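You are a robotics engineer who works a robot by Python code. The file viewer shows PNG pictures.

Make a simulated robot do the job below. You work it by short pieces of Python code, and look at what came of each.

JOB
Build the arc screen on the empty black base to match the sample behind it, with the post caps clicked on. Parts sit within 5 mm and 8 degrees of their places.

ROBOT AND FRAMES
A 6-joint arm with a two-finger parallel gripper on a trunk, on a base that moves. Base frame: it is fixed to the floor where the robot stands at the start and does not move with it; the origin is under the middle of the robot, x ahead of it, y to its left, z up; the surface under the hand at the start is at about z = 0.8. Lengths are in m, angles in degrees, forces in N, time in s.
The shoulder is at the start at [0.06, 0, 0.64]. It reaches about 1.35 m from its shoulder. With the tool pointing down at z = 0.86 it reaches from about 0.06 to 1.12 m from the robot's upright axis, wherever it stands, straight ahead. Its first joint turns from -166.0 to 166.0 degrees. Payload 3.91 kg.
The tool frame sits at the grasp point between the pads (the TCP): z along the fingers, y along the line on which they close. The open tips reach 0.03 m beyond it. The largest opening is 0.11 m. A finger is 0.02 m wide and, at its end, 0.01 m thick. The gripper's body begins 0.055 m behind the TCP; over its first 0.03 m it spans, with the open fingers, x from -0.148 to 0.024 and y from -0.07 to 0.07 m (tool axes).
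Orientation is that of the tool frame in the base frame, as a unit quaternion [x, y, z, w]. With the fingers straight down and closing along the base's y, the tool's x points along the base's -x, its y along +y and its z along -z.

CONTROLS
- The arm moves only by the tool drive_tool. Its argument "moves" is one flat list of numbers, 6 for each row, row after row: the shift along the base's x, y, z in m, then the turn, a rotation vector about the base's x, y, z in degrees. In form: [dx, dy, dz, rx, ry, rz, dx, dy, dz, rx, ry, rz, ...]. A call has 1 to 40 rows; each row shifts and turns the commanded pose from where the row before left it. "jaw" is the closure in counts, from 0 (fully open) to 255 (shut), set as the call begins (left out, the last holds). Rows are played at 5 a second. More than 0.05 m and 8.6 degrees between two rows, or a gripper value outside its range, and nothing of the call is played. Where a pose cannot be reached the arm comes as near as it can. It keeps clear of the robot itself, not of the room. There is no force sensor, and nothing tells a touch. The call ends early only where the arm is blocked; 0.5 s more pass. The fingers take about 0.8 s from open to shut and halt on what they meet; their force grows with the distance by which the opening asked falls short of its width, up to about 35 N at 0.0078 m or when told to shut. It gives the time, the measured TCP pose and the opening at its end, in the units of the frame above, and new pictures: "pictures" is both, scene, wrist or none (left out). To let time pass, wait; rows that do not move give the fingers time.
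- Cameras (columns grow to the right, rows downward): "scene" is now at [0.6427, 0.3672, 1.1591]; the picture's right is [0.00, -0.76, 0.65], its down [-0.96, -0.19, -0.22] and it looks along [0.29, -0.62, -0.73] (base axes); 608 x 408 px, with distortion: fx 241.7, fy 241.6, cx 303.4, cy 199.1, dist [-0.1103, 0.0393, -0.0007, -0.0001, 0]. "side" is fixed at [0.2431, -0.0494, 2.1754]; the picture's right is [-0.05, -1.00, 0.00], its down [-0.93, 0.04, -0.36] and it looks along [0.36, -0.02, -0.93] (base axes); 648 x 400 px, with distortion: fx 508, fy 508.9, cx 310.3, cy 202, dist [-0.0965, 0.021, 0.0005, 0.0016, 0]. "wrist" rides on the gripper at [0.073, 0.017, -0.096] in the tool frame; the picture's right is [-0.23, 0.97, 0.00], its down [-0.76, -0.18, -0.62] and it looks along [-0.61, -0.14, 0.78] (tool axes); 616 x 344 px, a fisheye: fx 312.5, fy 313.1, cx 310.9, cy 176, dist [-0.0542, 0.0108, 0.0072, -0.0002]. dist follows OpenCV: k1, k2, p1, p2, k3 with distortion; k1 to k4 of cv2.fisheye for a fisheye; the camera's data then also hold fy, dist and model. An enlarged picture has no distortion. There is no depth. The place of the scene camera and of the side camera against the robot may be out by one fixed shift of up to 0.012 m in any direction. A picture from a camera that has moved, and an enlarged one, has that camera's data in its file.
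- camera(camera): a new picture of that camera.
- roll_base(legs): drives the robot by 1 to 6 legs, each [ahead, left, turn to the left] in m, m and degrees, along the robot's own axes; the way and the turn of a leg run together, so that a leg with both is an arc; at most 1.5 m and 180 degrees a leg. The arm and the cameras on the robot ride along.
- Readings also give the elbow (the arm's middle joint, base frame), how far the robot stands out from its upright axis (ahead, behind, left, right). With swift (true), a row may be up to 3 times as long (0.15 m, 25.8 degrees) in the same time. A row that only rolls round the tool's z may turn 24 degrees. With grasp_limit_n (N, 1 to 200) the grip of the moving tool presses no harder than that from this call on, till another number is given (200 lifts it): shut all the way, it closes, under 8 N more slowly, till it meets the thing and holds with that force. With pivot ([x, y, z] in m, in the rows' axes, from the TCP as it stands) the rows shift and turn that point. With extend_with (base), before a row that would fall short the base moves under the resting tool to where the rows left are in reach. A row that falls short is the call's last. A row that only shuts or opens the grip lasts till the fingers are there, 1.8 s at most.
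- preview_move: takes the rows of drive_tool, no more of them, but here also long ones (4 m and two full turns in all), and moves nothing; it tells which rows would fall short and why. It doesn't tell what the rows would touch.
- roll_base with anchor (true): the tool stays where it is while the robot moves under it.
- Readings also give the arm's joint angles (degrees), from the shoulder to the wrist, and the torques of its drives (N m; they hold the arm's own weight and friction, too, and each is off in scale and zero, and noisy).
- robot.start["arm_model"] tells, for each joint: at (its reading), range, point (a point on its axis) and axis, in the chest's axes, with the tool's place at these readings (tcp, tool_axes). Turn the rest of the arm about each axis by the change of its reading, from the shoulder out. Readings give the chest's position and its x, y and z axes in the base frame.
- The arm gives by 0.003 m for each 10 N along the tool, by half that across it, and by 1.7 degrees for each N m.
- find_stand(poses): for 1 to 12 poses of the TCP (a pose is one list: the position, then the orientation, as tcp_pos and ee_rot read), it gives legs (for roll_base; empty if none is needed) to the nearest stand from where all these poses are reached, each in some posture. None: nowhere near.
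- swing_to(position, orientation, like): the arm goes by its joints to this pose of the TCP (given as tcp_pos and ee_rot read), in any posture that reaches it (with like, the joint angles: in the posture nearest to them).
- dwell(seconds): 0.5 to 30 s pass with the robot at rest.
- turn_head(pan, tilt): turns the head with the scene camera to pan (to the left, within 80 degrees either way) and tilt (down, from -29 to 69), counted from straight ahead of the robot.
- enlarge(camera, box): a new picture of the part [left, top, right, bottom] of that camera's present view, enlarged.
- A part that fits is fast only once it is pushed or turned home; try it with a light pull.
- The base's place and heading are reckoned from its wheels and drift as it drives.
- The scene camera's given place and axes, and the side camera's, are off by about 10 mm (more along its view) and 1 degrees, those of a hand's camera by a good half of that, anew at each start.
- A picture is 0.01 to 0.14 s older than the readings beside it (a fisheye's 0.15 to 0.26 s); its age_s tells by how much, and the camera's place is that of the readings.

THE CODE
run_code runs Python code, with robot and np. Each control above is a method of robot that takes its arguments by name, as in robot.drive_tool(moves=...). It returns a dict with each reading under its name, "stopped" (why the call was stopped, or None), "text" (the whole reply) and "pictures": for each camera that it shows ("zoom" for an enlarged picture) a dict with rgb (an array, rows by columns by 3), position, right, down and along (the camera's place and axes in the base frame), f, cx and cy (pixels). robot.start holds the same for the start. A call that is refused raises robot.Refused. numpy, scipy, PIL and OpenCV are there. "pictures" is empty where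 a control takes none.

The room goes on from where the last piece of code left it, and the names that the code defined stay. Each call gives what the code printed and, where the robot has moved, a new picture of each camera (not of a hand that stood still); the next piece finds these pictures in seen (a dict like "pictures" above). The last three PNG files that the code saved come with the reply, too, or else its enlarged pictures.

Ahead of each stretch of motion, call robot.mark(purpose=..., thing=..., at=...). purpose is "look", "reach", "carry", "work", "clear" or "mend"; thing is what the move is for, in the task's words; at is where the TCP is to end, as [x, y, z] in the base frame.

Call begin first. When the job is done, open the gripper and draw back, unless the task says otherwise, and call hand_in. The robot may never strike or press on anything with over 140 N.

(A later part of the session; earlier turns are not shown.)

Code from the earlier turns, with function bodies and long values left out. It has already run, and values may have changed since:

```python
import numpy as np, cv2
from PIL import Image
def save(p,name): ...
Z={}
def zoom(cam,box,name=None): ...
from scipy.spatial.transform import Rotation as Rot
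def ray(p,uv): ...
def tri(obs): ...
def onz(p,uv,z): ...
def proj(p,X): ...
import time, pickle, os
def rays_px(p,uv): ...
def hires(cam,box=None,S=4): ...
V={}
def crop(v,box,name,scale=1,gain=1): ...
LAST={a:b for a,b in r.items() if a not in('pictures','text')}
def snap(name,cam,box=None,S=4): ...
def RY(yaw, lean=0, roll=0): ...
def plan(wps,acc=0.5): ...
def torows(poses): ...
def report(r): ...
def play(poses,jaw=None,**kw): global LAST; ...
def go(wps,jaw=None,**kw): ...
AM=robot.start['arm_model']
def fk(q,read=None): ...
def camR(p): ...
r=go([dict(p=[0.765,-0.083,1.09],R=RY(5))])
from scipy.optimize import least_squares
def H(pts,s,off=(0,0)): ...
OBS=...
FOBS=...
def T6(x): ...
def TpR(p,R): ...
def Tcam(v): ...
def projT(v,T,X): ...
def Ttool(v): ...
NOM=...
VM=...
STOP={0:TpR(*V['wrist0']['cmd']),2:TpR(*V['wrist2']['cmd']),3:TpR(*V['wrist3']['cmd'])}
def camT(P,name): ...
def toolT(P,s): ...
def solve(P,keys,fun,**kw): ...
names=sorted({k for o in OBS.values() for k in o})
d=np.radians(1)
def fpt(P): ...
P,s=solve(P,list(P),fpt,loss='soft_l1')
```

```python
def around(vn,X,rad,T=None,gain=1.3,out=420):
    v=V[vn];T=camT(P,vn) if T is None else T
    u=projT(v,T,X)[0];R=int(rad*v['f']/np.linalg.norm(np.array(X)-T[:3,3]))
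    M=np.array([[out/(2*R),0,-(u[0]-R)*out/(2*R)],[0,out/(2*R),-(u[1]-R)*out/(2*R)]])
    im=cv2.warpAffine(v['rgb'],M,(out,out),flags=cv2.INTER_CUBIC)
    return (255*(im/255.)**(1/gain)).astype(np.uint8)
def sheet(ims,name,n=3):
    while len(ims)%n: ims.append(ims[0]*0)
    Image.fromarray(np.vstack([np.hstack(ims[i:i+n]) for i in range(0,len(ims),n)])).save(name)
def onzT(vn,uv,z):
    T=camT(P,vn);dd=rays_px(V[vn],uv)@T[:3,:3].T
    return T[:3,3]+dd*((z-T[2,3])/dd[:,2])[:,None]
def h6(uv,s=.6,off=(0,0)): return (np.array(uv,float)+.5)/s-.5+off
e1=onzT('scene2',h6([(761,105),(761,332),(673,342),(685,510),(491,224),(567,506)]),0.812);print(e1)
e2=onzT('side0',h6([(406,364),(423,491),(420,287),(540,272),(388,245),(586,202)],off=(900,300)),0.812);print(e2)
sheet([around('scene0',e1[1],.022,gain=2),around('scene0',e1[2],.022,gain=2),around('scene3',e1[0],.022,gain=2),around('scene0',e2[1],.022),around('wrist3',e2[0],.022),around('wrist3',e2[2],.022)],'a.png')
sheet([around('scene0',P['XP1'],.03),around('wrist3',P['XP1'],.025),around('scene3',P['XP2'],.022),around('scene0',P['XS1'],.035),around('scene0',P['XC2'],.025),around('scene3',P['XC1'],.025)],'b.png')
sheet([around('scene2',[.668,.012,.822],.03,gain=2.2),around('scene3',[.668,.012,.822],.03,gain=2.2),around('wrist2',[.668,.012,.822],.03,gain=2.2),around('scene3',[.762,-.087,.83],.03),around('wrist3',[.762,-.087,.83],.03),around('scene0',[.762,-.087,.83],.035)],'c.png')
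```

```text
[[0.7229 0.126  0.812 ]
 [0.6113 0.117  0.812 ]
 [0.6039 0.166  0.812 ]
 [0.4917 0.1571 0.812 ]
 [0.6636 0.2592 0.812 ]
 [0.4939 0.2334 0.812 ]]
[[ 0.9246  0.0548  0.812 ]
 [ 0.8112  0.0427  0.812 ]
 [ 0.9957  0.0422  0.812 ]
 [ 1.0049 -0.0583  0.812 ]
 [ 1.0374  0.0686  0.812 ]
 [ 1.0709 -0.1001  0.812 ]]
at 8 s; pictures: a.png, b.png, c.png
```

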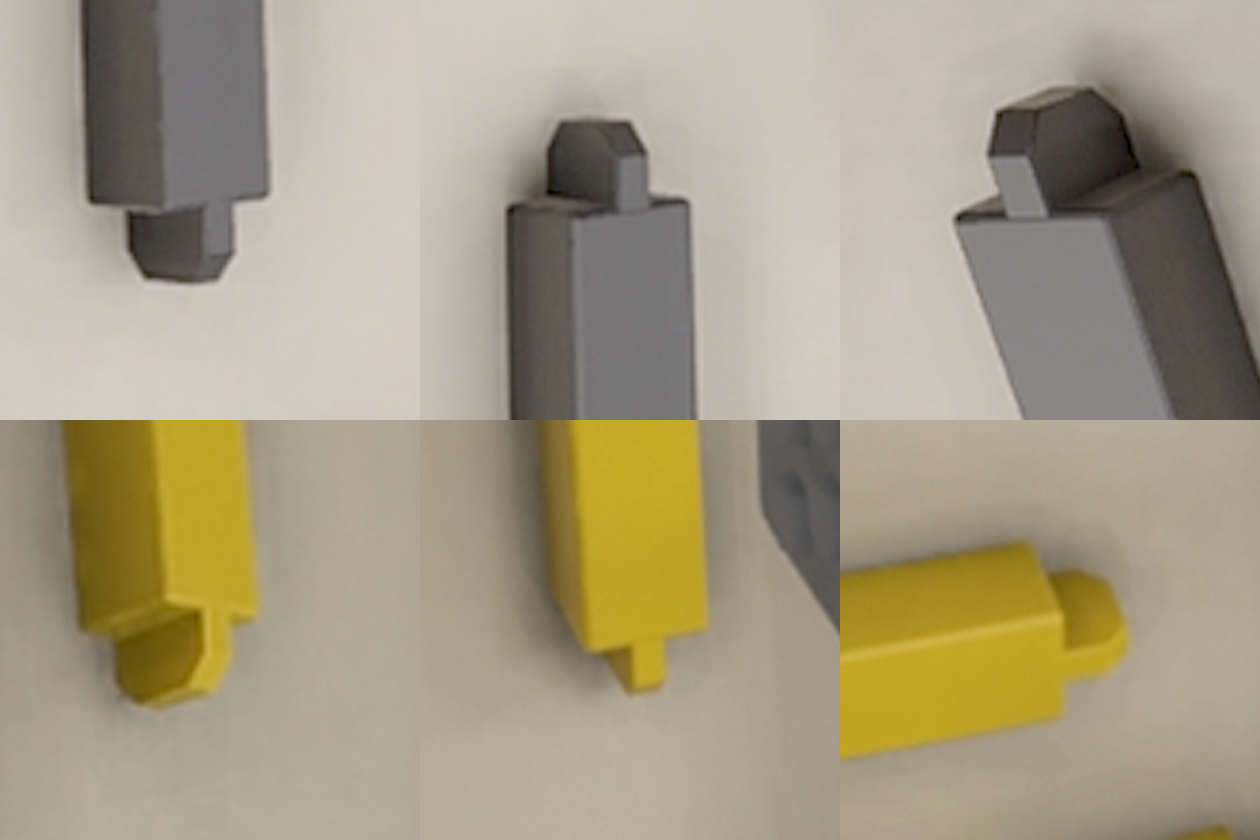

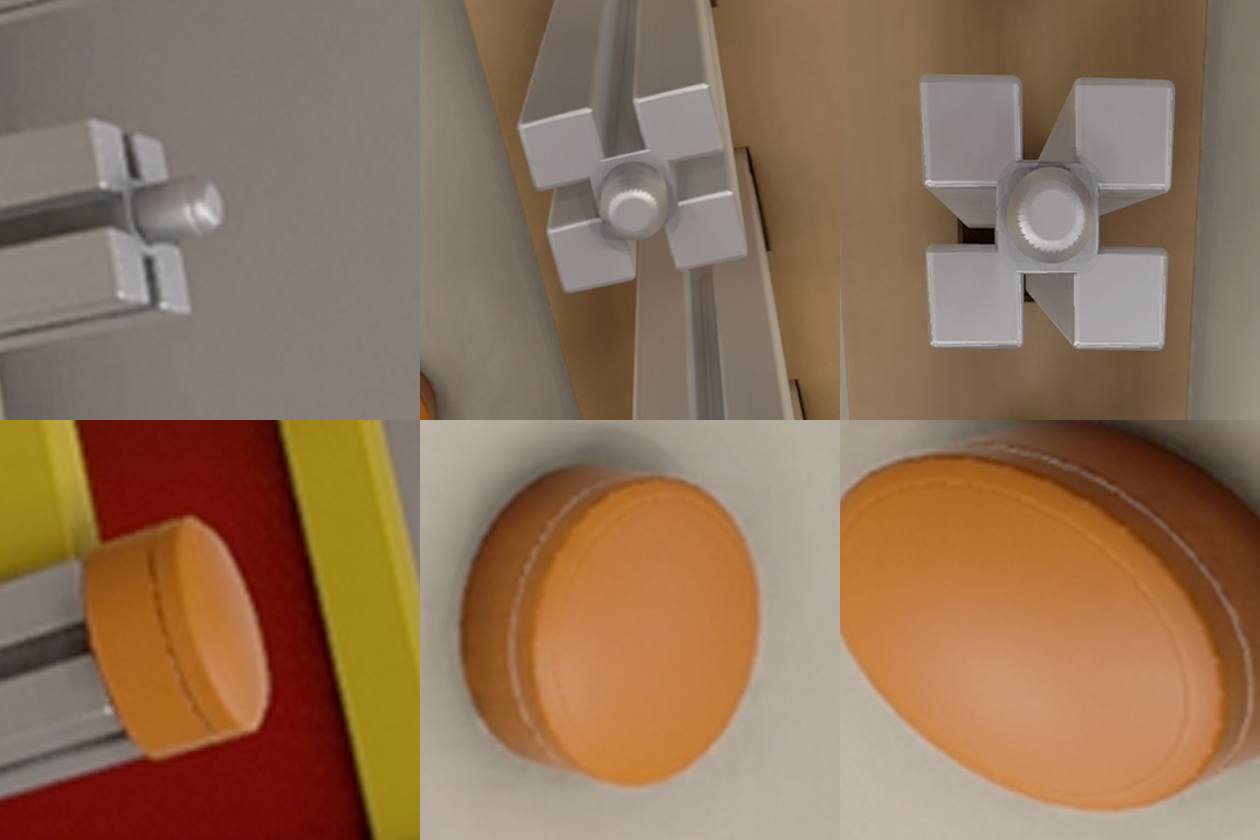

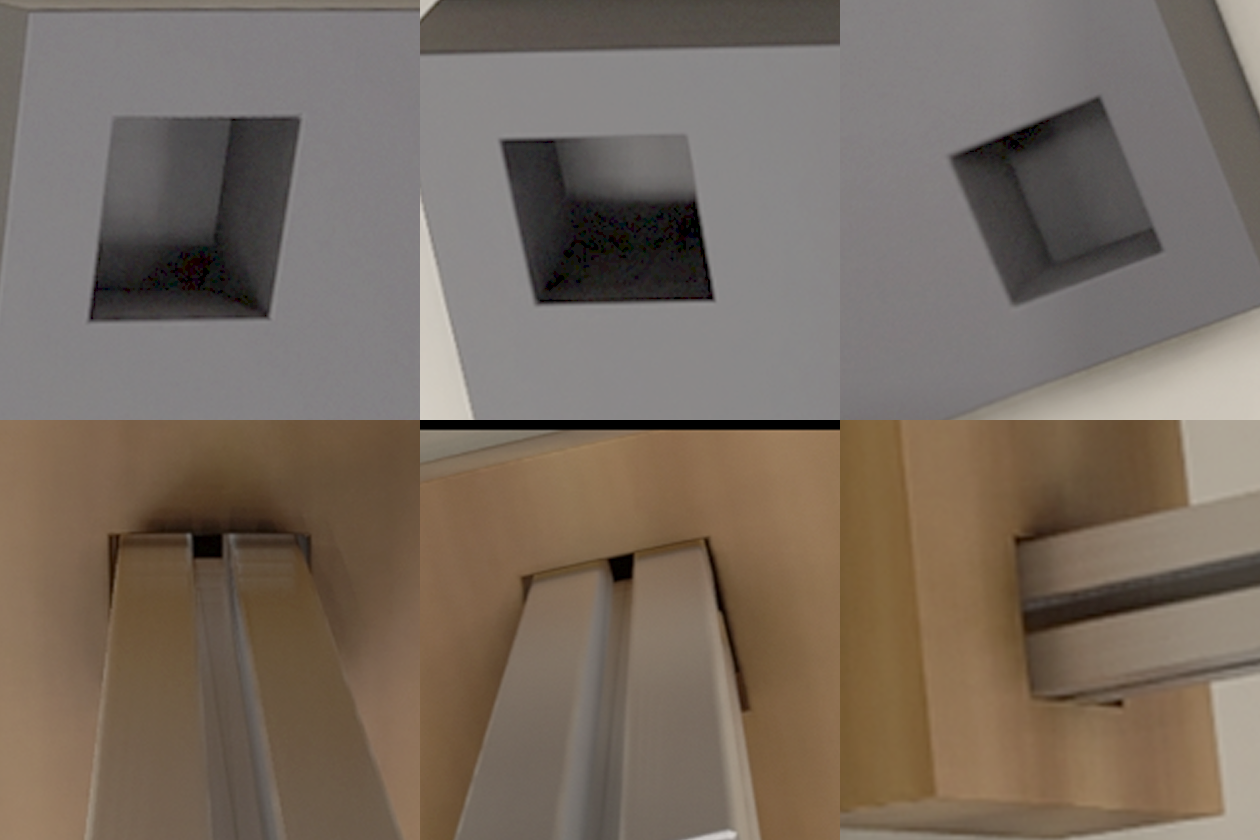

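```python
from scipy.ndimage import map_coordinates,gaussian_filter1d
def Tpose(x):
    # x,y,z,yaw,rx,ry (rx, ry about local axes)
    cz,sz,cx,sx,cy,sy=np.cos(x[3]),np.sin(x[3]),np.cos(x[4]),np.sin(x[4]),np.cos(x[5]),np.sin(x[5])
    T=np.eye(4);T[:3,:3]=np.array([[cz,-sz,0],[sz,cz,0],[0,0,1]])@np.array([[1,0,0],[0,cx,-sx],[0,sx,cx]])@np.array([[cy,0,sy],[0,1,0],[-sy,0,cy]]);T[:3,3]=x[:3];return T
UP=np.array([0,0,1.])
def prism(poly,z0,z1,top=True,bot=True,vert=True,skip=()):
    a=np.asarray(poly,float);b=np.roll(a,-1,0);k=len(a);dd=b-a
    n=np.c_[dd[:,1],-dd[:,0],np.zeros(k)];n/=np.linalg.norm(n,axis=1,keepdims=True)
    f=lambda q,z:np.c_[q,np.full(k,z)];U=np.tile(UP,(k,1));E=[]
    if top:E.append(np.stack([f(a,z1),f(b,z1),n,U],1))
    if bot:E.append(np.stack([f(a,z0),f(b,z0),n,-U],1))
    if vert:E.append(np.stack([f(a,z0),f(a,z1),n,np.roll(n,1,0)],1))
    return np.concatenate(E)
def rect(a,b,cx=0,cy=0): return np.array([[cx+a,cy-b],[cx+a,cy+b],[cx-a,cy+b],[cx-a,cy-b]])
def rim(poly,z):
    E=prism(poly,z,z,True,False,False);E[:,2]=UP;return E
def bx(a,b,z0,z1,cx=0,cy=0): return np.array([cx-a,cy-b,z0,cx+a,cy+b,z1])
def g_base(P):
    a,b,h,sx,sy,s=P['d_base']
    E=[prism(rect(a,b),-h,0)]+[rim(rect(s,s,i*sx,j*sy),0) for i in(1,-1) for j in (1,-1)]
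    return np.concatenate(E),[bx(a,b,-h,0)]
def g_sbase(P):
    a,b,h=P['d_base'][:3];return prism(rect(a,b),-h,0),[bx(a,b,-h,0)]
def g_box(key):
    def g(P):
        a,b,h=P[key];return prism(rect(a,b),-h,0),[bx(a,b,-h,0)]
    return g
PLEN=0.165
def g_post(P):
    w,s,c=P['d_post'];m=(w+s)/2;hh=(w-s)/2;E=[];B=[bx(c,c,-PLEN,0)]
    for i in(1,-1):
        for j in(1,-1):
            e=prism(rect(hh,hh,i*m,j*m),-PLEN,0,True,False,True)
            inner=(np.abs(e[:,0,0])<s+1e-6)&(np.abs(e[:,0,1])<s+1e-6)&(np.arange(8)>=4)
            E.append(e[~inner]);B.append(bx(hh,hh,-PLEN,0,i*m,j*m))
    B.append(bx(.0035,.0035,0,.011))
    return np.concatenate(E),B
def g_panel(ln,hk):
    # frame at the middle of the top edge, local y along the panel
    def g(P):
        t=P['d_pan'][0];l=P['d_pan'][ln];h=P['d_panh'][hk];c=.005
        E=prism(rect(t,l),-h,0)
        for e in E:
            u=e[1]-e[0];L=np.linalg.norm(u)
            if L>.02: e[0]+=u/L*c;e[1]-=u/L*c
        E=E[np.linalg.norm(E[:,1]-E[:,0],axis=1)>.02]
        return E,[bx(t,l,-h,0)]
    return g
def g_rail(ln,hk):
    def g(P):
        w=P['d_rail'][0];l=P['d_rail'][ln];h=P['d_railh'][hk];tw,tl=P['d_ten']
        E=[prism(rect(w,l),-h,0)]
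        for sg in(1,-1):
            e=prism(rect(tw,.0025,0,sg*(l+.0025)),-h+.001,-.0005,True,False,False);E.append(e[[0,2]])
        return np.concatenate(E),[bx(w,l,-h,0),bx(tw,l+tl,-h+.002,-.002)]
    return g
ang=np.arange(24)*np.pi/12;circ=np.c_[np.cos(ang),np.sin(ang)]/np.cos(np.pi/24)**.5
def g_cap(P):
    r,h=P['d_cap'];return prism(circ*r,-h,0,True,True,False),[bx(r*.7,r*.7,-h,0)]
GEO={'base':g_base,'sbase':g_sbase,'prack':g_box('d_prack'),'nrack':g_box('d_nrack')}
for i in range(1,5): GEO['post%d'%i]=g_post;GEO['cap%d'%i]=g_cap;GEO['spost%d'%i]=g_post;GEO['scap%d'%i]=g_cap
for n,l,h in [('g1',1,0),('g2',1,0),('g3',2,0),('r1',1,1),('r2',1,1),('gr',2,1)]: GEO[n]=g_panel(l,h)
for n,l,h in [('k1',1,0),('k2',1,0),('k3',2,0),('y1',1,1),('y2',1,1),('y3',2,1)]: GEO[n]=g_rail(l,h)
def objT(P,n): return Tpose(P['o_'+n])
def world(P,n,TF=None):
    E,B=GEO[n](P);T=objT(P,n) if TF is None else TF
    W=E@T[:3,:3].T;W[:,:2]+=T[:3,3];return W,B,T
def occluded(X,C,occ):
    m=np.zeros(len(X),bool)
    for T,B in occ:
        o=(C-T[:3,3])@T[:3,:3];x=(X-T[:3,3])@T[:3,:3];dd=x-o;dd[np.abs(dd)<1e-12]=1e-12
        for b in B:
            t0=(b[:3]+3e-4-o)/dd;t1=(b[3:]-3e-4-o)/dd
            a=np.minimum(t0,t1).max(1);c=np.maximum(t0,t1).min(1)
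            m|=(a<c)&(a<1)&(c>0)
    return m
def imgf(v):
    if '_f' not in v: v['_f']=cv2.GaussianBlur(np.sqrt(v['rgb'].astype(np.float32)/255),(0,0),0.7)
    return v['_f']
def samples(P,vn,objs,occn,Tc=None,TFs={},step=9):
    v=V[vn];Tc=camT(P,vn) if Tc is None else Tc;C=Tc[:3,3];Hh,Ww=v['rgb'].shape[:2]
    occ=[]
    for n in occn:
        _,B,T=world(P,n,TFs.get(n));occ.append((T,B))
    out={}
    for n in objs:
        W,_,_=world(P,n,TFs.get(n));mid=W[:,:2].mean(1);vd=C-mid;vd/=np.linalg.norm(vd,axis=1,keepdims=True)
        f1=(W[:,2]*vd).sum(1);f2=(W[:,3]*vd).sum(1)
        vis=np.maximum(f1,f2)>0.03
        if 'cap' in n: vis&=np.minimum(f1,f2)<0
        vis&=((mid-C)@Tc[:3,2]>0.02)
        I=[];Tt=[]
        if not vis.any(): continue
        Lp=np.linalg.norm(projT(v,Tc,W[:,0])-projT(v,Tc,W[:,1]),axis=1)
        for i in np.where(vis)[0]:
            k=int(np.clip(Lp[i]/step,1,30));I+=[i]*k;Tt+=list((np.arange(k)+1)/(k+1))
        I=np.array(I);Tt=np.array(Tt);X=W[I,0]+Tt[:,None]*(W[I,1]-W[I,0])
        u=projT(v,Tc,X);ok=(u[:,0]>12)&(u[:,0]<Ww-12)&(u[:,1]>12)&(u[:,1]<Hh-12)&((X-C)@Tc[:3,2]>0.3*np.linalg.norm(X-C,axis=1))
        ui=np.clip(u,0,[Ww-1,Hh-1]).astype(int);ok&=v['sharp'][ui[:,1],ui[:,0]]
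        if 'mask' in v: ok&=~v['mask'][ui[:,1],ui[:,0]]
        ok&=~occluded(X,C,occ)
        if ok.sum()==0: continue
        dd=W[I,1]-W[I,0];tg=projT(v,Tc,X+1e-4*dd/np.linalg.norm(dd,axis=1,keepdims=True))-u;tg/=np.linalg.norm(tg,axis=1,keepdims=True)+1e-12
        out[n]=dict(I=I[ok],t=Tt[ok],u=u[ok],n=np.c_[-tg[ok,1],tg[ok,0]])
    return out
def match(vn,S,rng,thr=0.008):
    F=imgf(V[vn]);ss=np.arange(-rng-2,rng+2.01,.5);out={}
    for n,s in S.items():
        u,nn=s['u'],s['n'];tg=np.c_[nn[:,1],-nn[:,0]];pr=0
        for k in(-2.5,-1,1,2.5):
            g=(u[:,None]+ss[None,:,None]*nn[:,None]+k*tg[:,None]).astype(np.float32)
            pr=pr+cv2.remap(F,g[...,0],g[...,1],cv2.INTER_LINEAR)/4
        G=np.linalg.norm(gaussian_filter1d(pr,1.0,axis=1,order=1),axis=2)*2
        pk=(G[:,1:-1]>=G[:,:-2])&(G[:,1:-1]>G[:,2:])&(G[:,1:-1]>thr)&(np.abs(ss[1:-1])<=rng)
        sc=np.where(pk,np.minimum(G[:,1:-1],0.06)*np.exp(-.5*(ss[1:-1]/(0.7*rng))**2),0);j=sc.argmax(1)+1;ok=sc.max(1)>0;ii=np.arange(len(u))
        a,b,c=G[ii,j-1],G[ii,j],G[ii,j+1];off=ss[j]+.5*.5*(a-c)/np.minimum(a-2*b+c,-1e-9)
        if ok.sum(): out[n]=dict(I=s['I'][ok],t=s['t'][ok],n=nn[ok],u=(u+off[:,None]*nn)[ok],off=off[ok])
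    return out
def resid(P,vn,M,Tc=None,TFs={},cache=None):
    Tc=camT(P,vn) if Tc is None else Tc;X=[]
    if not M: return np.zeros(0)
    for n,s in M.items():
        if cache is not None and n in cache: W=cache[n]
        else:
            W=world(P,n,TFs.get(n))[0]
            if cache is not None: cache[n]=W
        X.append(W[s['I'],0]+s['t'][:,None]*(W[s['I'],1]-W[s['I'],0]))
    u=projT(V[vn],Tc,np.concatenate(X))
    return ((u-np.concatenate([s['u'] for s in M.values()]))*np.concatenate([s['n'] for s in M.values()])).sum(1)
def overlay(P,vn,objs,occn,name,box=None,scale=0.6,Tc=None,TFs={},gain=1.3,ret=False):
    v=V[vn];S=samples(P,vn,objs,occn,Tc,TFs,step=5/max(scale,.6))
    if box is None: box=[0,0,v['rgb'].shape[1],v['rgb'].shape[0]]
    box=[int(b) for b in box]
    M=np.array([[scale,0,(0.5-box[0])*scale-.5],[0,scale,(0.5-box[1])*scale-.5]])
    src=cv2.GaussianBlur(v['rgb'],(0,0),0.5/scale) if scale<.8 else v['rgb']
    im=cv2.warpAffine(src,M,(int((box[2]-box[0])*scale),int((box[3]-box[1])*scale)),flags=cv2.INTER_CUBIC)
    im=(255*(im/255.)**(1/gain)).astype(np.uint8)
    for n,s in S.items():
        for q in s['u']@M[:,:2].T+M[:,2]: cv2.circle(im,(int(q[0]*16),int(q[1]*16)),14,(255,0,255) if not n.startswith('r') else (0,255,255),-1,cv2.LINE_AA,4)
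    if ret: return im
    Image.fromarray(im).save(name)
# initial values
ZT=0.797;y5=np.radians(4.9)
P['d_base']=np.array([.094,.124,.025,.070,.100,.0135]);P['d_post']=np.array([.013,.003,.005]);P['d_cap']=np.array([.0175,.013])
P['d_pan']=np.array([.002,.063,.093]);P['d_panh']=np.array([.065,.085]);P['d_rail']=np.array([.007,.056,.086]);P['d_railh']=np.array([.014,.014]);P['d_ten']=np.array([.002,.008])
c=np.mean([P['X'+k] for k in('Bbl','Bbr','Bfl','Bfr')],0);P['o_base']=np.r_[c,y5,0,0]
for i in range(1,5):
    P['o_post%d'%i]=np.r_[P['XP%d'%i][:2],.990,y5,0,0];P['o_cap%d'%i]=np.r_[P['XC%d'%i][:2],ZT+.013,0,0,0]
    P['o_scap%d'%i]=np.r_[P['XS%d'%i][:2],1.003,0,0,0];P['o_spost%d'%i]=np.r_[P['XS%d'%i][:2],.990,y5,0,0]
P['o_sbase']=np.r_[np.mean([P['XS%d'%i][:2] for i in range(1,5)],0),c[2],y5,0,0]
def triT(obs):
    A=np.zeros((3,3));b=np.zeros(3);R=[]
    for vn,uv in obs:
        T=camT(P,vn);dd=T[:3,:3]@rays_px(V[vn],uv)[0];M=np.eye(3)-np.outer(dd,dd);A+=M;b+=M@T[:3,3];R.append((T[:3,3],M))
    X=np.linalg.solve(A,b);return X,[round(float(np.linalg.norm(M@(X-o)))*1000,1) for o,M in R]
def z2h(zn,vn,uv):
    z=Z[zn];dd=np.array([(uv[0]-z['cx'])/z['f'],(uv[1]-z['cy'])/z['f'],1]);return projT(V[vn],np.eye(4),dd)[0]
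pp={}
for n,zs,zc,prs in [('gr','panA','s_panA',[((50,92),(222,36)),((467,45),(495,221))]),('r2','panA','s_panA',[((124,187),(277,156)),((408,155),(465,266))]),('r1','panA','s_panA',[((128,292),(277,244)),((417,259),(469,342))]),('g3','panB','s_panB',[((70,67),(185,32)),((502,16),(502,153))]),('g2','panB','s_panB',[((147,168),(246,162)),((442,134),(463,226))]),('g1','panB','s_panB',[((153,282),(247,273)),((452,247),(467,318))])]:
    q=[triT([('side0',z2h(zs,'side0',a)),('scene0',z2h(zc,'scene0',b))]) for a,b in prs];print(n,q)
    a,b=q[0][0],q[1][0];P['o_'+n]=np.r_[(a+b)/2,np.arctan2(-(a-b)[0],(a-b)[1]),0,0]
for n,a,b in [('k1',e1[0],e1[1]),('k2',e1[2],e1[3]),('k3',e1[4],e1[5]),('y1',e2[0],e2[1]),('y2',e2[2],e2[2]+(e2[3]-e2[2])*.112/.101),('y3',e2[4],e2[5])]:
    P['o_'+n]=np.r_[((a+b)/2)[:2],ZT+.014,np.arctan2(-(a-b)[0],(a-b)[1]),0,0]
for a,b in [((101,580),(391,379)),((367,548),(613,403)),((335,223),(601,170)),((89,256),(419,55))]: print('nrack',triT([('side0',h6(a,off=(900,300))),('scene0',h6(b,.5))]))
for a,b in [((542,572),(711,455)),((644,561),(750,453)),((506,301),(692,259))]: print('prack',triT([('side0',h6(a,off=(900,300))),('scene0',h6(b,.5))]))
print(onzT('side0',h6([(603,291)],off=(900,300)),.827))
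```

```text
gr [(array([1.0216, 0.3063, 0.8834]), [0.3, 0.3]), (array([1.0373, 0.1231, 0.8826]), [0.4, 0.4])]
r2 [(array([0.9729, 0.2721, 0.8828]), [0.5, 0.5]), (array([0.9829, 0.1488, 0.8837]), [1.1, 1.1])]
r1 [(array([0.9206, 0.2678, 0.8837]), [0.3, 0.3]), (array([0.9315, 0.1442, 0.8829]), [0.7, 0.7])]
g3 [(array([0.8657, 0.293 , 0.8645]), [0.2, 0.2]), (array([0.8809, 0.1098, 0.8669]), [1.3, 1.3])]
g2 [(array([0.8181, 0.259 , 0.862 ]), [0.1, 0.1]), (array([0.8278, 0.1352, 0.8635]), [0.7, 0.7])]
g1 [(array([0.7657, 0.2541, 0.8637]), [0.1, 0.1]), (array([0.7764, 0.1307, 0.8627]), [0.6, 0.6])]
nrack (array([0.7391, 0.294 , 0.8262]), [3.3, 3.3])
nrack (array([0.7603, 0.0864, 0.8229]), [0.2, 0.2])
nrack (array([1.0443, 0.1069, 0.8211]), [10.9, 10.9])
nrack (array([1.0332, 0.3186, 0.8237]), [0.9, 0.9])
prack (array([ 0.7265, -0.0491,  0.8356]), [2.6, 2.6])
prack (array([ 0.7355, -0.1281,  0.834 ]), [0.5, 0.5])
prack (array([ 0.9654, -0.0296,  0.8354]), [0.5, 0.5])
[[ 0.9759 -0.1093  0.827 ]]
at 8 s; pictures: none, as the robot has not moved
```

```python
P['d_nrack']=np.array([.147,.106,.026]);P['o_nrack']=np.array([.8865,.2035,.823,y5,0,0])
P['d_prack']=np.array([.120,.040,.038]);P['o_prack']=np.array([.8505,-.0795,.835,y5,0,0])
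P['d_panh']=np.array([.058,.078])
def polymask(v,polys,s):
    m=np.zeros(v['rgb'].shape[:2],np.uint8)
    for p in polys: cv2.fillPoly(m,[(np.array(p)/s).astype(np.int32)],1)
    return cv2.dilate(m,np.ones((19,19),np.uint8))>0
wm=[[(483,310),(450,316),(400,392),(372,408),(285,578),(250,590),(215,660),(170,830),(1480,830),(1480,640),(1410,585),(1368,478),(1335,420),(1275,420),(1180,255),(1135,245),(1080,192),(1038,195),(1040,290),(1152,466),(445,585),(520,386)]]
sm=[[(0,680),(170,550),(215,540),(262,542),(312,650),(110,980),(0,980)],[(1100,518),(1140,514),(1180,530),(1290,620),(1460,700),(1460,980),(1310,980),(1055,620)]]
for k in('wrist0','wrist2','wrist3'): V[k]['mask']=polymask(V[k],wm,.6)
for k in('scene2','scene3'): V[k]['mask']=polymask(V[k],sm,.6)
ALL=list(GEO)
overlay(P,'side0',ALL,ALL,'a.png',[1000,330,2700,1900],0.8)
overlay(P,'scene0',ALL,ALL,'b.png',[700,0,2000,1560],0.8)
```

```text
at 8 s; pictures: a.png, b.png
```

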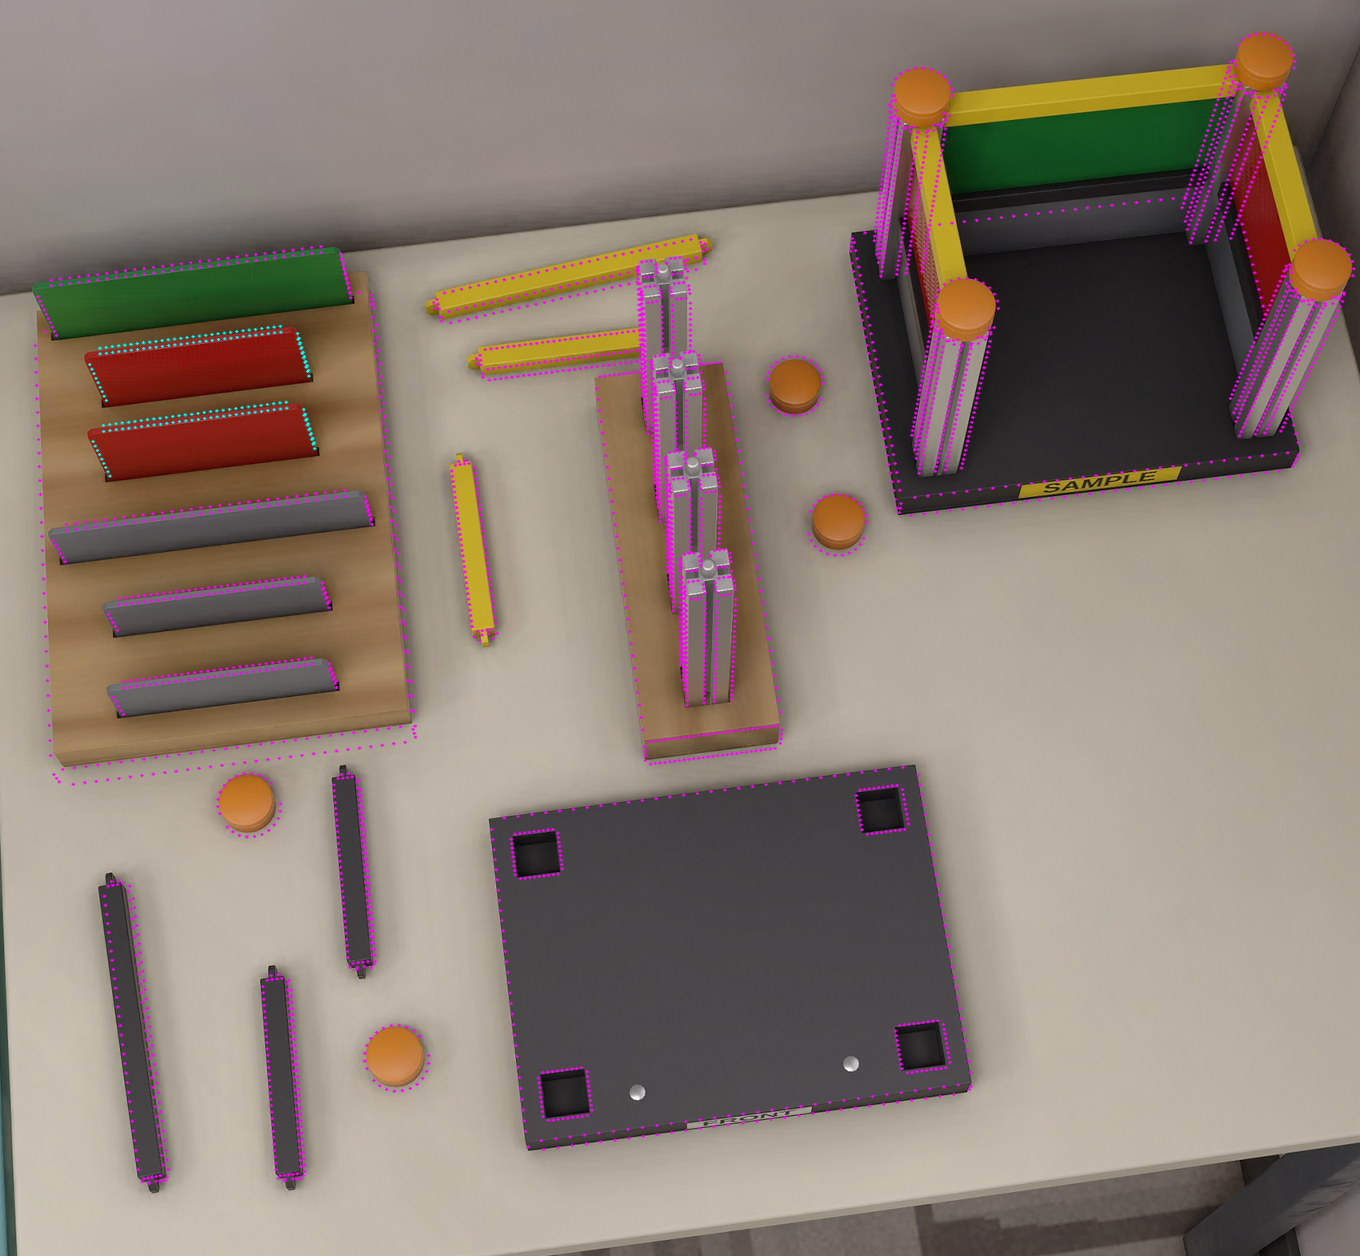

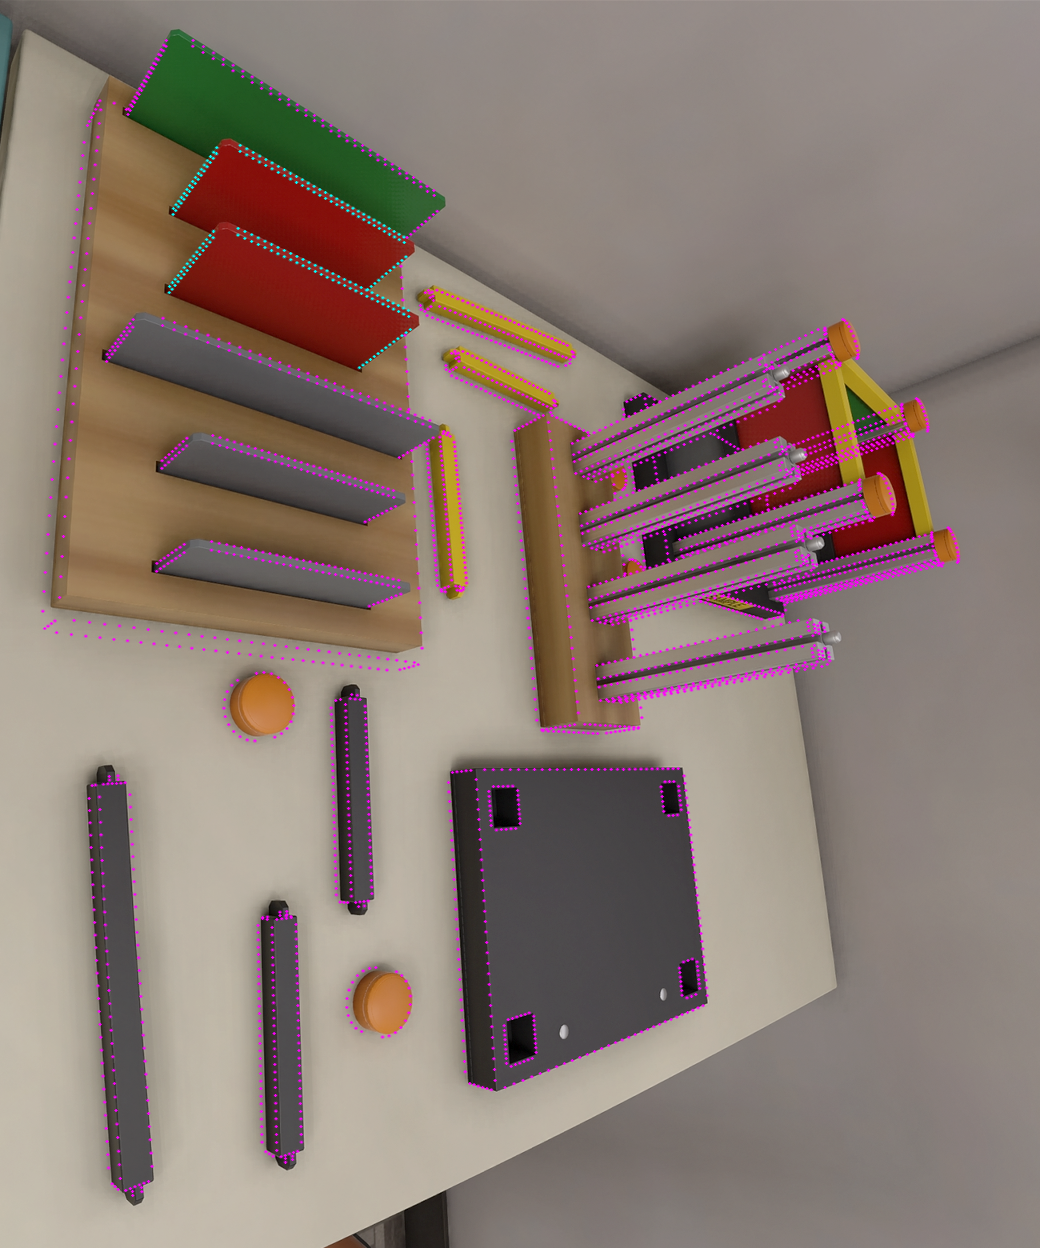

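```python
import copy,scipy.sparse as sp
P['d_nrack']=np.array([.142,.104,.024]);P['o_nrack']=np.array([.8915,.2035,.823,y5,0,0])
P['d_prack']=np.array([.120,.040,.035]);P['o_prack']=np.array([.8515,-.0795,.835,y5,0,0])
P['d_cap']=np.array([.016,.012]);P['d_rail'][0]=.006;P['d_railh'][:]=.013;P['d_post'][0]=.0125
for n in('k1','k2','k3','y1','y2','y3','cap1','cap2','cap3','cap4'): P['o_'+n][2]=.812
P['o_k3'][1]+=.002;P['o_y2'][0]+=.003;P['o_y3'][0]+=.003
Ts=Tpose(P['o_sbase'])
for n,(x,y,yw,l) in {'1':(0,.1,90,1),'2':(0,-.1,90,1),'3':(.07,0,0,2)}.items():
    for pre,z,g in(('sy',.982,g_rail(l,1)),('sk',.896,g_rail(l,0)),('sr',.969,g_panel(l,1)),('sg',.883,g_panel(l,0))):
        GEO[pre+n]=g;P['o_'+pre+n]=np.r_[(Ts@[x,y,0,1])[:2],z,y5+np.radians(yw),0,0]
ALL=list(GEO);FIT=[n for n in ALL if n[:2] not in('sr','sg','sk','sp')]
def gn(P,free,blocks,prior,iters=3,c=1.0,verbose=False):
    """free: {key: index list}; blocks: list of (fun(P,cache)->res, set of keys, weight); prior(P)->res"""
    P=copy.deepcopy(P);cols=[(k,i) for k,I in free.items() for i in I]
    for it in range(iters):
        cache={};r0=[b[0](P,cache) for b in blocks];p0=prior(P)
        off=np.r_[0,np.cumsum([len(r) for r in r0])]
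        J=np.zeros((off[-1]+len(p0),len(cols)),np.float64)
        for j,(k,i) in enumerate(cols):
            old=P[k][i];P[k][i]=old+1e-6;ch={} if k[0] in'od' else cache
            for bi,b in enumerate(blocks):
                if k in b[1] or (k[0]=='d' and 'd' in b[1]): J[off[bi]:off[bi+1],j]=(b[0](P,ch)-r0[bi])/1e-6
            J[off[-1]:,j]=(prior(P)-p0)/1e-6;P[k][i]=old
        r=np.concatenate(r0+[p0]);w0=np.concatenate([np.full(len(x),b[2]) for x,b in zip(r0,blocks)]+[np.ones(len(p0))])
        dx=np.zeros(len(cols))
        for _ in range(4):
            rr=r+J@dx;w=w0**2;w[:off[-1]]/=1+(rr[:off[-1]]/c)**2
            A=J.T@(J*w[:,None])+np.eye(len(cols))*1e3;dx=-np.linalg.solve(A,J.T@(w*r))
        for (k,i),v in zip(cols,dx): P[k][i]+=v
    gn.sd=dict(zip(cols,np.sqrt(np.diag(np.linalg.inv(A)))));gn.res=rr[:off[-1]]
    return P
def eblocks(P,vn,objs,occ,rng,w=0.4):
    M=match(vn,samples(P,vn,objs,occ),rng);m,s=VM[vn]
    return [((lambda P,c,vn=vn,n=n,q=q:resid(P,vn,{n:q},cache=c)),{'m_'+m,'e_%s'%s,'o_'+n,'d'},w,vn,n) for n,q in M.items()]
def fblock(vn):
    o=FOBS[vn];m=VM[vn][0]
    return (lambda P,c:(projT(V[vn],NOM[m]@T6(P['m_'+m]),[[a*P['fing'][0],b*P['fing'][2],P['fing'][1]] for a,b in o])-np.array(list(o.values()))).ravel()/2,{'m_'+m,'fing'},1.,vn,'fing')
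VIEWS=['side0','scene0','wrist0','scene2','wrist2','scene3','wrist3']
def prior(P):
    r=[P['m_'+m]/np.array([.015]*3+[1.2*d]*3) for m in NOM]+[P['e_%s'%s]/np.array([.0007]*3+[.15*d]*3) for s in STOP]
    r.append((P['fing']-[0.009,0.03,0.055])/[.002,.001,.0003])
    r.append([(P['o_'+n][2]-P['d_railh'][int(n[0]=='y')]-P['zt'][0])/1e-4 for n in('k1','k2','k3','y1','y2','y3')])
    r.append([(P['o_cap%d'%i][2]-P['d_cap'][1]-P['zt'][0])/1e-4 for i in range(1,5)])
    r.append([(P['o_'+n][2]-P[k][2]-P['zt'][0])/1e-4 for n,k in(('base','d_base'),('sbase','d_base'),('nrack','d_nrack'),('prack','d_prack'))])
    r.append([(P['o_post%d'%i][2]-P['o_post1'][2])/1e-4 for i in range(2,5)])
    r.append([(P['o_'+a][2]-P['o_'+b][2])/1e-4 for a,b in(('g1','g2'),('g1','g3'),('r1','r2'),('r1','gr'),('sy1','sy2'),('sy1','sy3'),('scap1','scap2'),('scap1','scap3'),('scap1','scap4'))])
    return np.concatenate(r)
P['zt']=np.array([.799])
def freeset(cams=True):
    F={'zt':[0],'d_base':range(6),'d_post':[0,1],'d_cap':[0,1],'d_pan':range(3),'d_rail':range(3),'d_railh':[0,1],'d_ten':[0],'d_nrack':range(3),'d_prack':range(3)}
    for n in FIT: F['o_'+n]=[0,1,2] if 'cap' in n else range(6) if n.startswith('post') else [0,1,2,3,5] if n in('g1','g2','g3','r1','r2','gr') else range(4)
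    if cams:
        F.update({'m_'+m:range(6) for m in NOM});F.update({'e_%s'%s:range(6) for s in STOP});F['fing']=range(3)
    return F
t=time.time()
for rng,cams,cc in((10,False,3),(7,False,2),(5,True,1.5),(4,True,1),(3,True,.8)):
    B=sum([eblocks(P,vn,FIT,ALL,rng) for vn in VIEWS],[])+[fblock(v) for v in FOBS]
    P=gn(P,freeset(cams),B,prior,iters=1,c=cc);print(rng,len(gn.res),np.median(np.abs(gn.res)),time.time()-t)
def show(P,keys):
    for k in keys:
        v=P[k]
        print(k,(v[:3]*1000).round(2),np.degrees(v[3:]).round(2)) if k[0] in'meo' else print(k,(v*1000).round(2))
show(P,freeset())
overlay(P,'side0',ALL,ALL,'a.png',[1000,330,2700,1900],0.8)
overlay(P,'wrist3',ALL,ALL,'b.png',[200,0,2400,1100],0.7)
overlay(P,'scene3',ALL,ALL,'c.png',[0,0,2000,1100],0.75)
```

```text
10 10750 0.9985338360120166 11.60773777961731
7 10722 0.839027254102229 15.985406637191772
5 10758 0.35641837314902536 20.632224321365356
4 10773 0.317968488882731 25.188437700271606
3 10756 0.30214235006565726 29.96833562850952
zt [799.76]
d_base [ 94.41 124.39  22.97  69.74  99.63  12.26]
d_post [11.79  2.53  5.  ]
d_cap [15.94 12.57]
d_pan [ 2.03 63.77 93.65]
d_rail [ 6.75 55.86 85.7 ]
d_railh [13.12 12.84]
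d_ten [1.95 8.  ]
d_nrack [142.17 104.39  24.34]
d_prack [119.3   39.71  33.95]
o_base [605.42 -90.9  822.73] [4.97 0.   0.  ]
o_sbase [ 985.49 -327.33  822.73] [5. 0. 0.]
o_prack [850.81 -79.22 833.71] [4.99 0.   0.  ]
o_nrack [890.91 203.51 824.07] [4.96 0.   0.  ]
o_post1 [761.55 -87.42 993.  ] [ 5.09  0.08 -0.14]
o_cap1 [710.3  183.67 812.33] [0. 0. 0.]
o_scap1 [ 908.05 -234.68 1004.96] [0. 0. 0.]
o_post2 [821.05 -82.44 992.98] [5.03 0.53 0.03]
o_cap2 [555.88  97.71 812.34] [0. 0. 0.]
o_scap2 [ 925.15 -432.91 1004.95] [0. 0. 0.]
o_post3 [880.26 -76.72 992.98] [4.2  0.28 0.08]
o_cap3 [ 874.97 -174.5   812.33] [0. 0. 0.]
o_scap3 [1046.73 -222.64 1004.96] [0. 0. 0.]
o_post4 [940.06 -71.58 992.99] [4.79 0.29 0.25]
o_cap4 [ 969.04 -153.41  812.33] [0. 0. 0.]
o_scap4 [1063.98 -420.8  1004.96] [0. 0. 0.]
o_g1 [768.92 192.98 863.46] [ 4.96  0.   -0.3 ]
o_g2 [820.53 197.34 863.46] [ 4.99  0.   -0.23]
o_g3 [872.19 201.8  863.46] [ 4.92  0.   -0.09]
o_r1 [923.33 206.16 883.79] [ 4.96  0.   -0.94]
o_r2 [974.93 210.63 883.79] [ 5.02  0.   -1.13]
o_gr [1026.5   215.27  883.78] [ 4.93  0.   -0.43]
o_k1 [666.39 121.8  812.88] [-85.21   0.     0.  ]
o_k2 [547.26 162.   812.89] [-84.96   0.     0.  ]
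o_k3 [577.77 247.82 812.9 ] [-80.64   0.     0.  ]
o_y1 [867.25  49.21 812.59] [-83.61   0.     0.  ]
o_y2 [1001.44  -12.94  812.61] [4.94 0.   0.  ]
o_y3 [1055.04  -14.89  812.6 ] [11.67  0.    0.  ]
o_sy1 [ 976.76 -228.43  989.97] [94.9  0.   0. ]
o_sy2 [ 995.13 -426.59  989.95] [94.9  0.   0. ]
o_sy3 [1054.92 -321.02  989.97] [4.99 0.   0.  ]
m_wrist [-2.96  5.37  5.46] [ 0.26 -0.12 -0.36]
m_sceneA [-12.44   8.83 -14.94] [-0.42  0.26 -0.93]
m_sceneB [ -7.59   3.5  -12.68] [-0.55  0.5  -0.72]
m_side [ 2.69  9.15 19.26] [-0.34  0.15  0.11]
e_0 [ 0.15  0.   -0.77] [-0.04 -0.04  0.06]
e_2 [-0.58  0.18  1.66] [ 0.01  0.02 -0.04]
e_3 [ 0.43 -0.18 -0.84] [-0.    0.03 -0.04]
fing [ 9.13 29.96 54.92]
at 8 s; pictures: a.png, b.png, c.png
```

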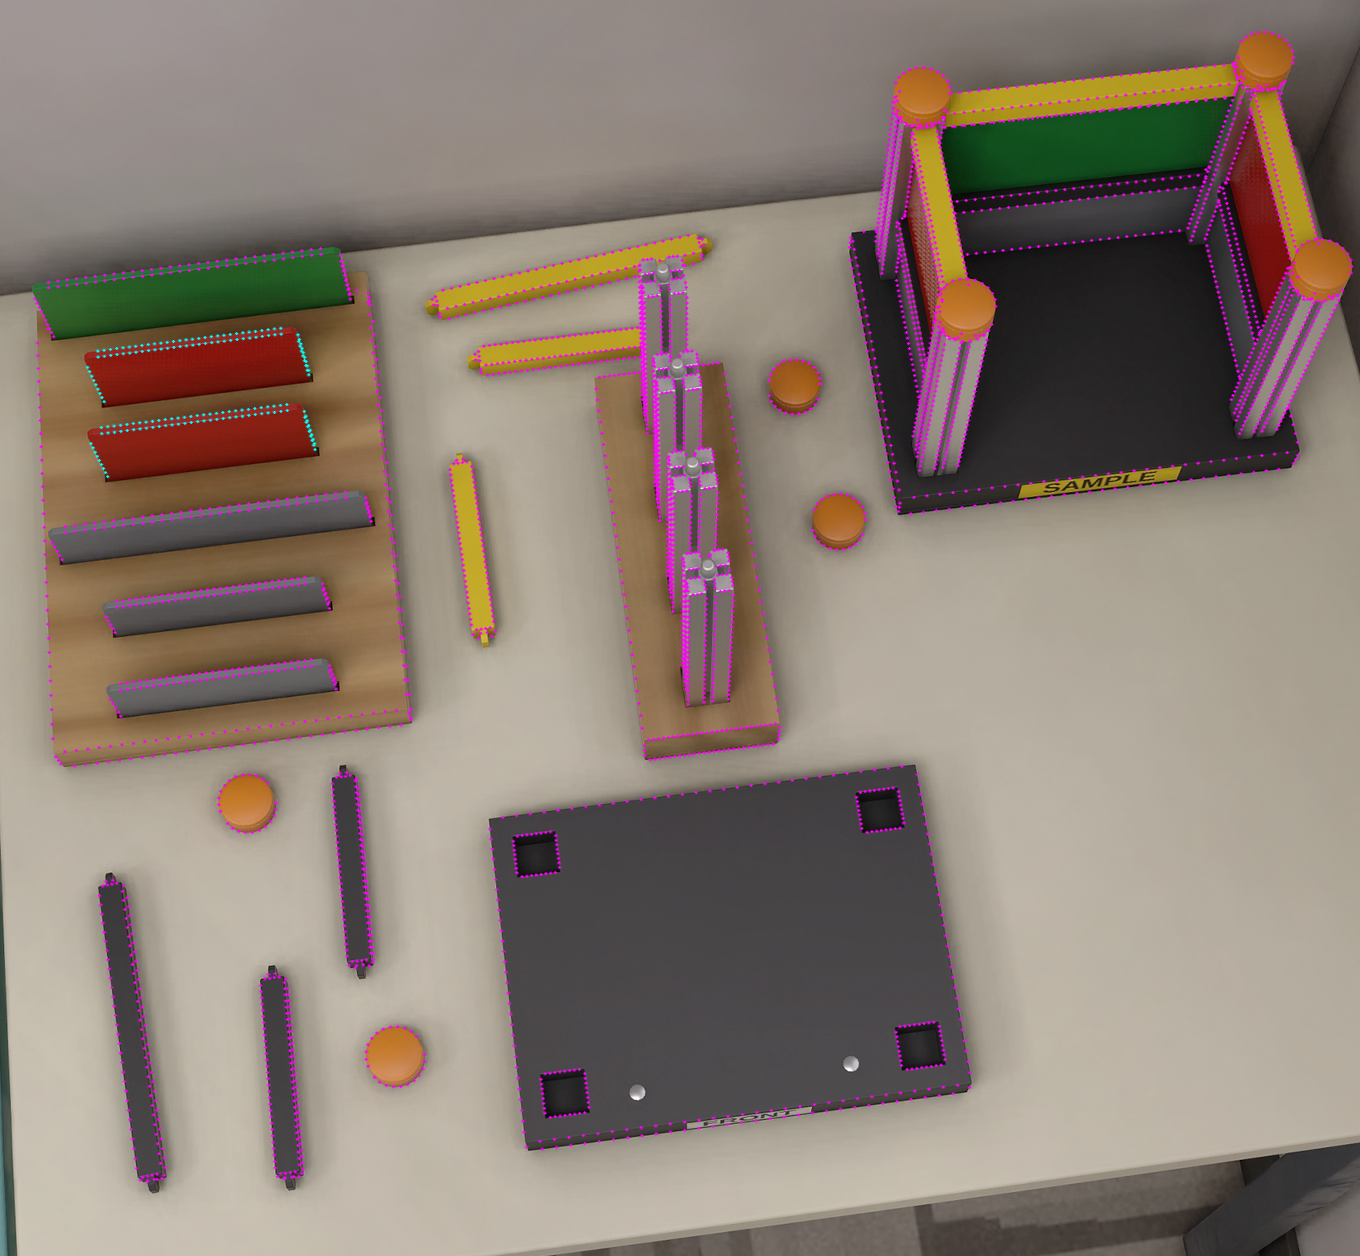

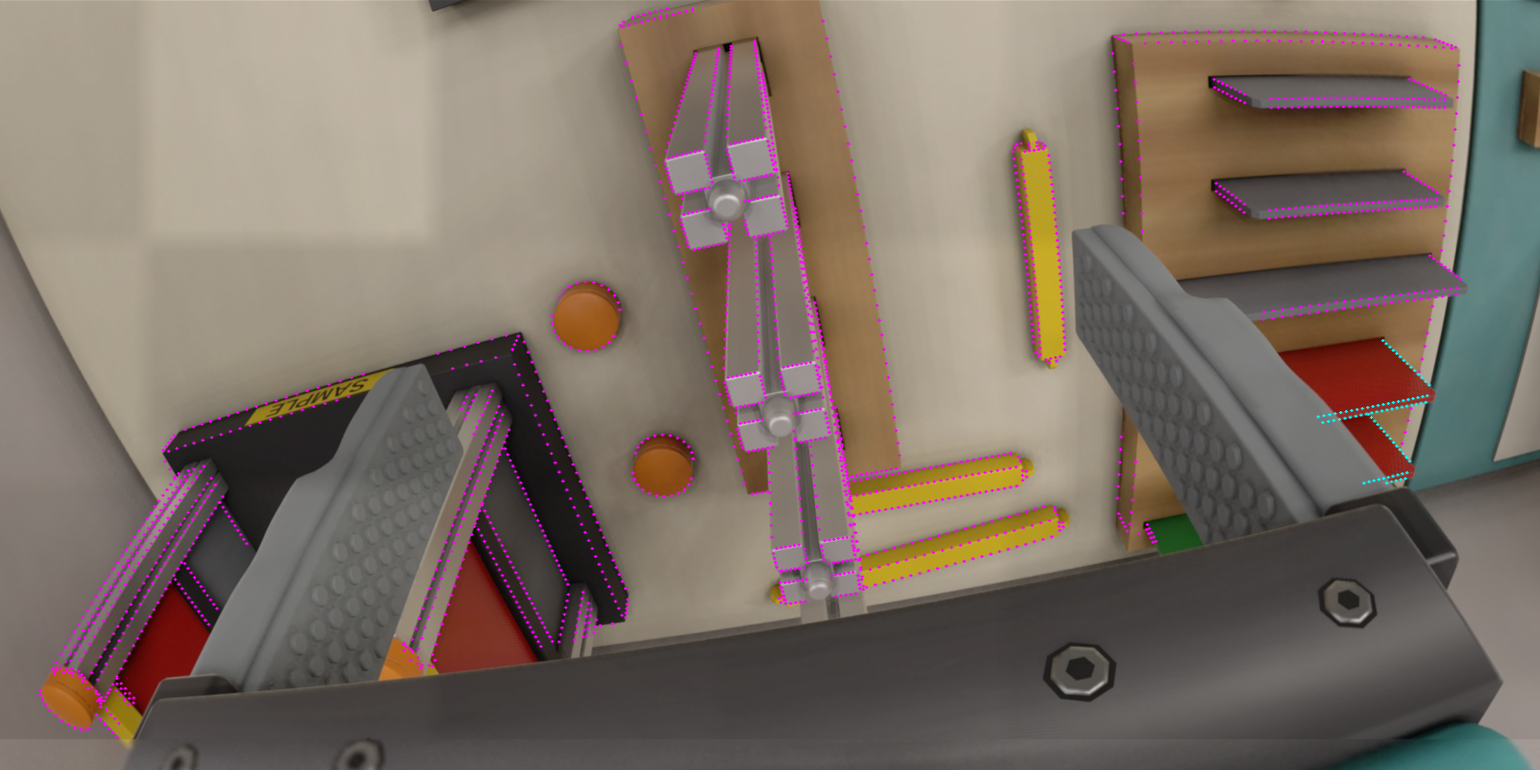

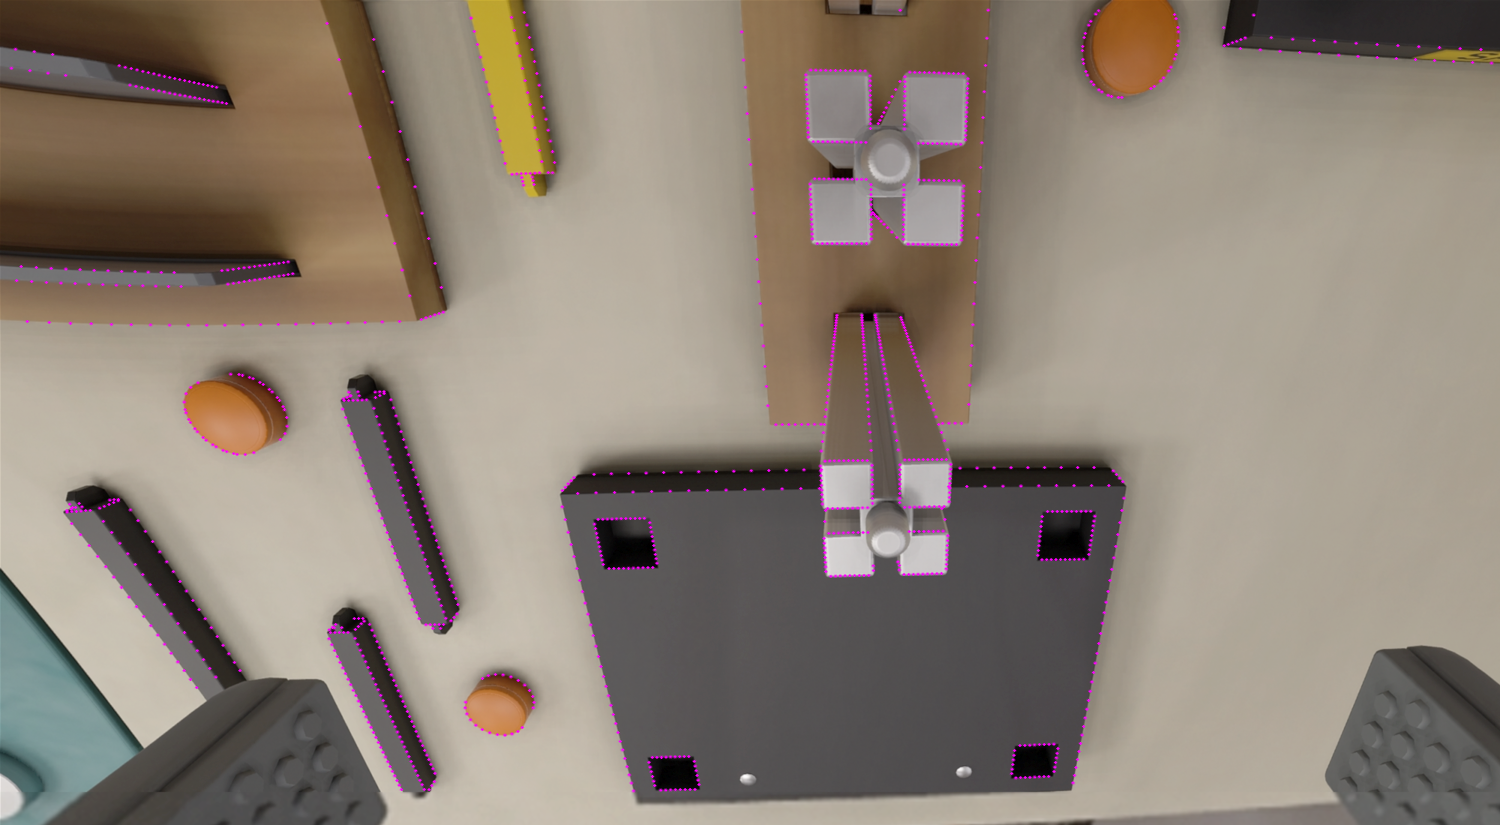

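```python
robot.mark(purpose='clear',thing='posts (swing the head out of their way)',at=[0.765,-0.083,1.09])
r=robot.turn_head(pan=80,tilt=0)
print(r['text'])
LAST={a:b for a,b in r.items() if a not in('pictures','text')}
snap('side4','side',[230,70,380,230],6)
snap('scene4','scene',[0,0,330,408],3)
print(np.linalg.inv(Ttool(V['scene4']))@Tcam(V['scene4']))
crop(V['side4'],[1380,420,2280,1380],'a.png',1,1.3)
crop(V['scene4'],[0,0,1824,1224],'b.png',0.6)
```

```text
time_s: 9.6
tcp_pos: [0.7629, -0.0857, 1.0891]
ee_rot: [-0.042, 0.999, -0.001, -0.001]
opening: 0.1098
joint angles: [6.9, 11.3, 0.0, 74.4, -0.3, 94.1, -11.8]
joint torques: [0.29, -34.09, 2.06, -27.33, 0.13, -0.07, -0.02]
elbow: [0.2203, -0.0175, 1.2142]
robot x, y, heading: [0.0008, 0.0019, 0.2]
stands out: [0.887, 0.305, 0.305, 0.305]
chest position: [0.0622, 0.0002, 0.6394]
chest axes: [[1.0, 0.0, -0.0039], [0.0, 1.0, 0.0004], [0.0039, -0.0004, 1.0]]
head pan, tilt: [79.9, 0.0]
[[ 0.0011  1.      0.0022 -0.1106]
 [-0.1768 -0.0019  0.9843  0.1159]
 [ 0.9843 -0.0015  0.1768 -0.1101]
 [ 0.      0.      0.      1.    ]]
at 10 s; pictures: scene, wrist, side, a.png, b.png
```

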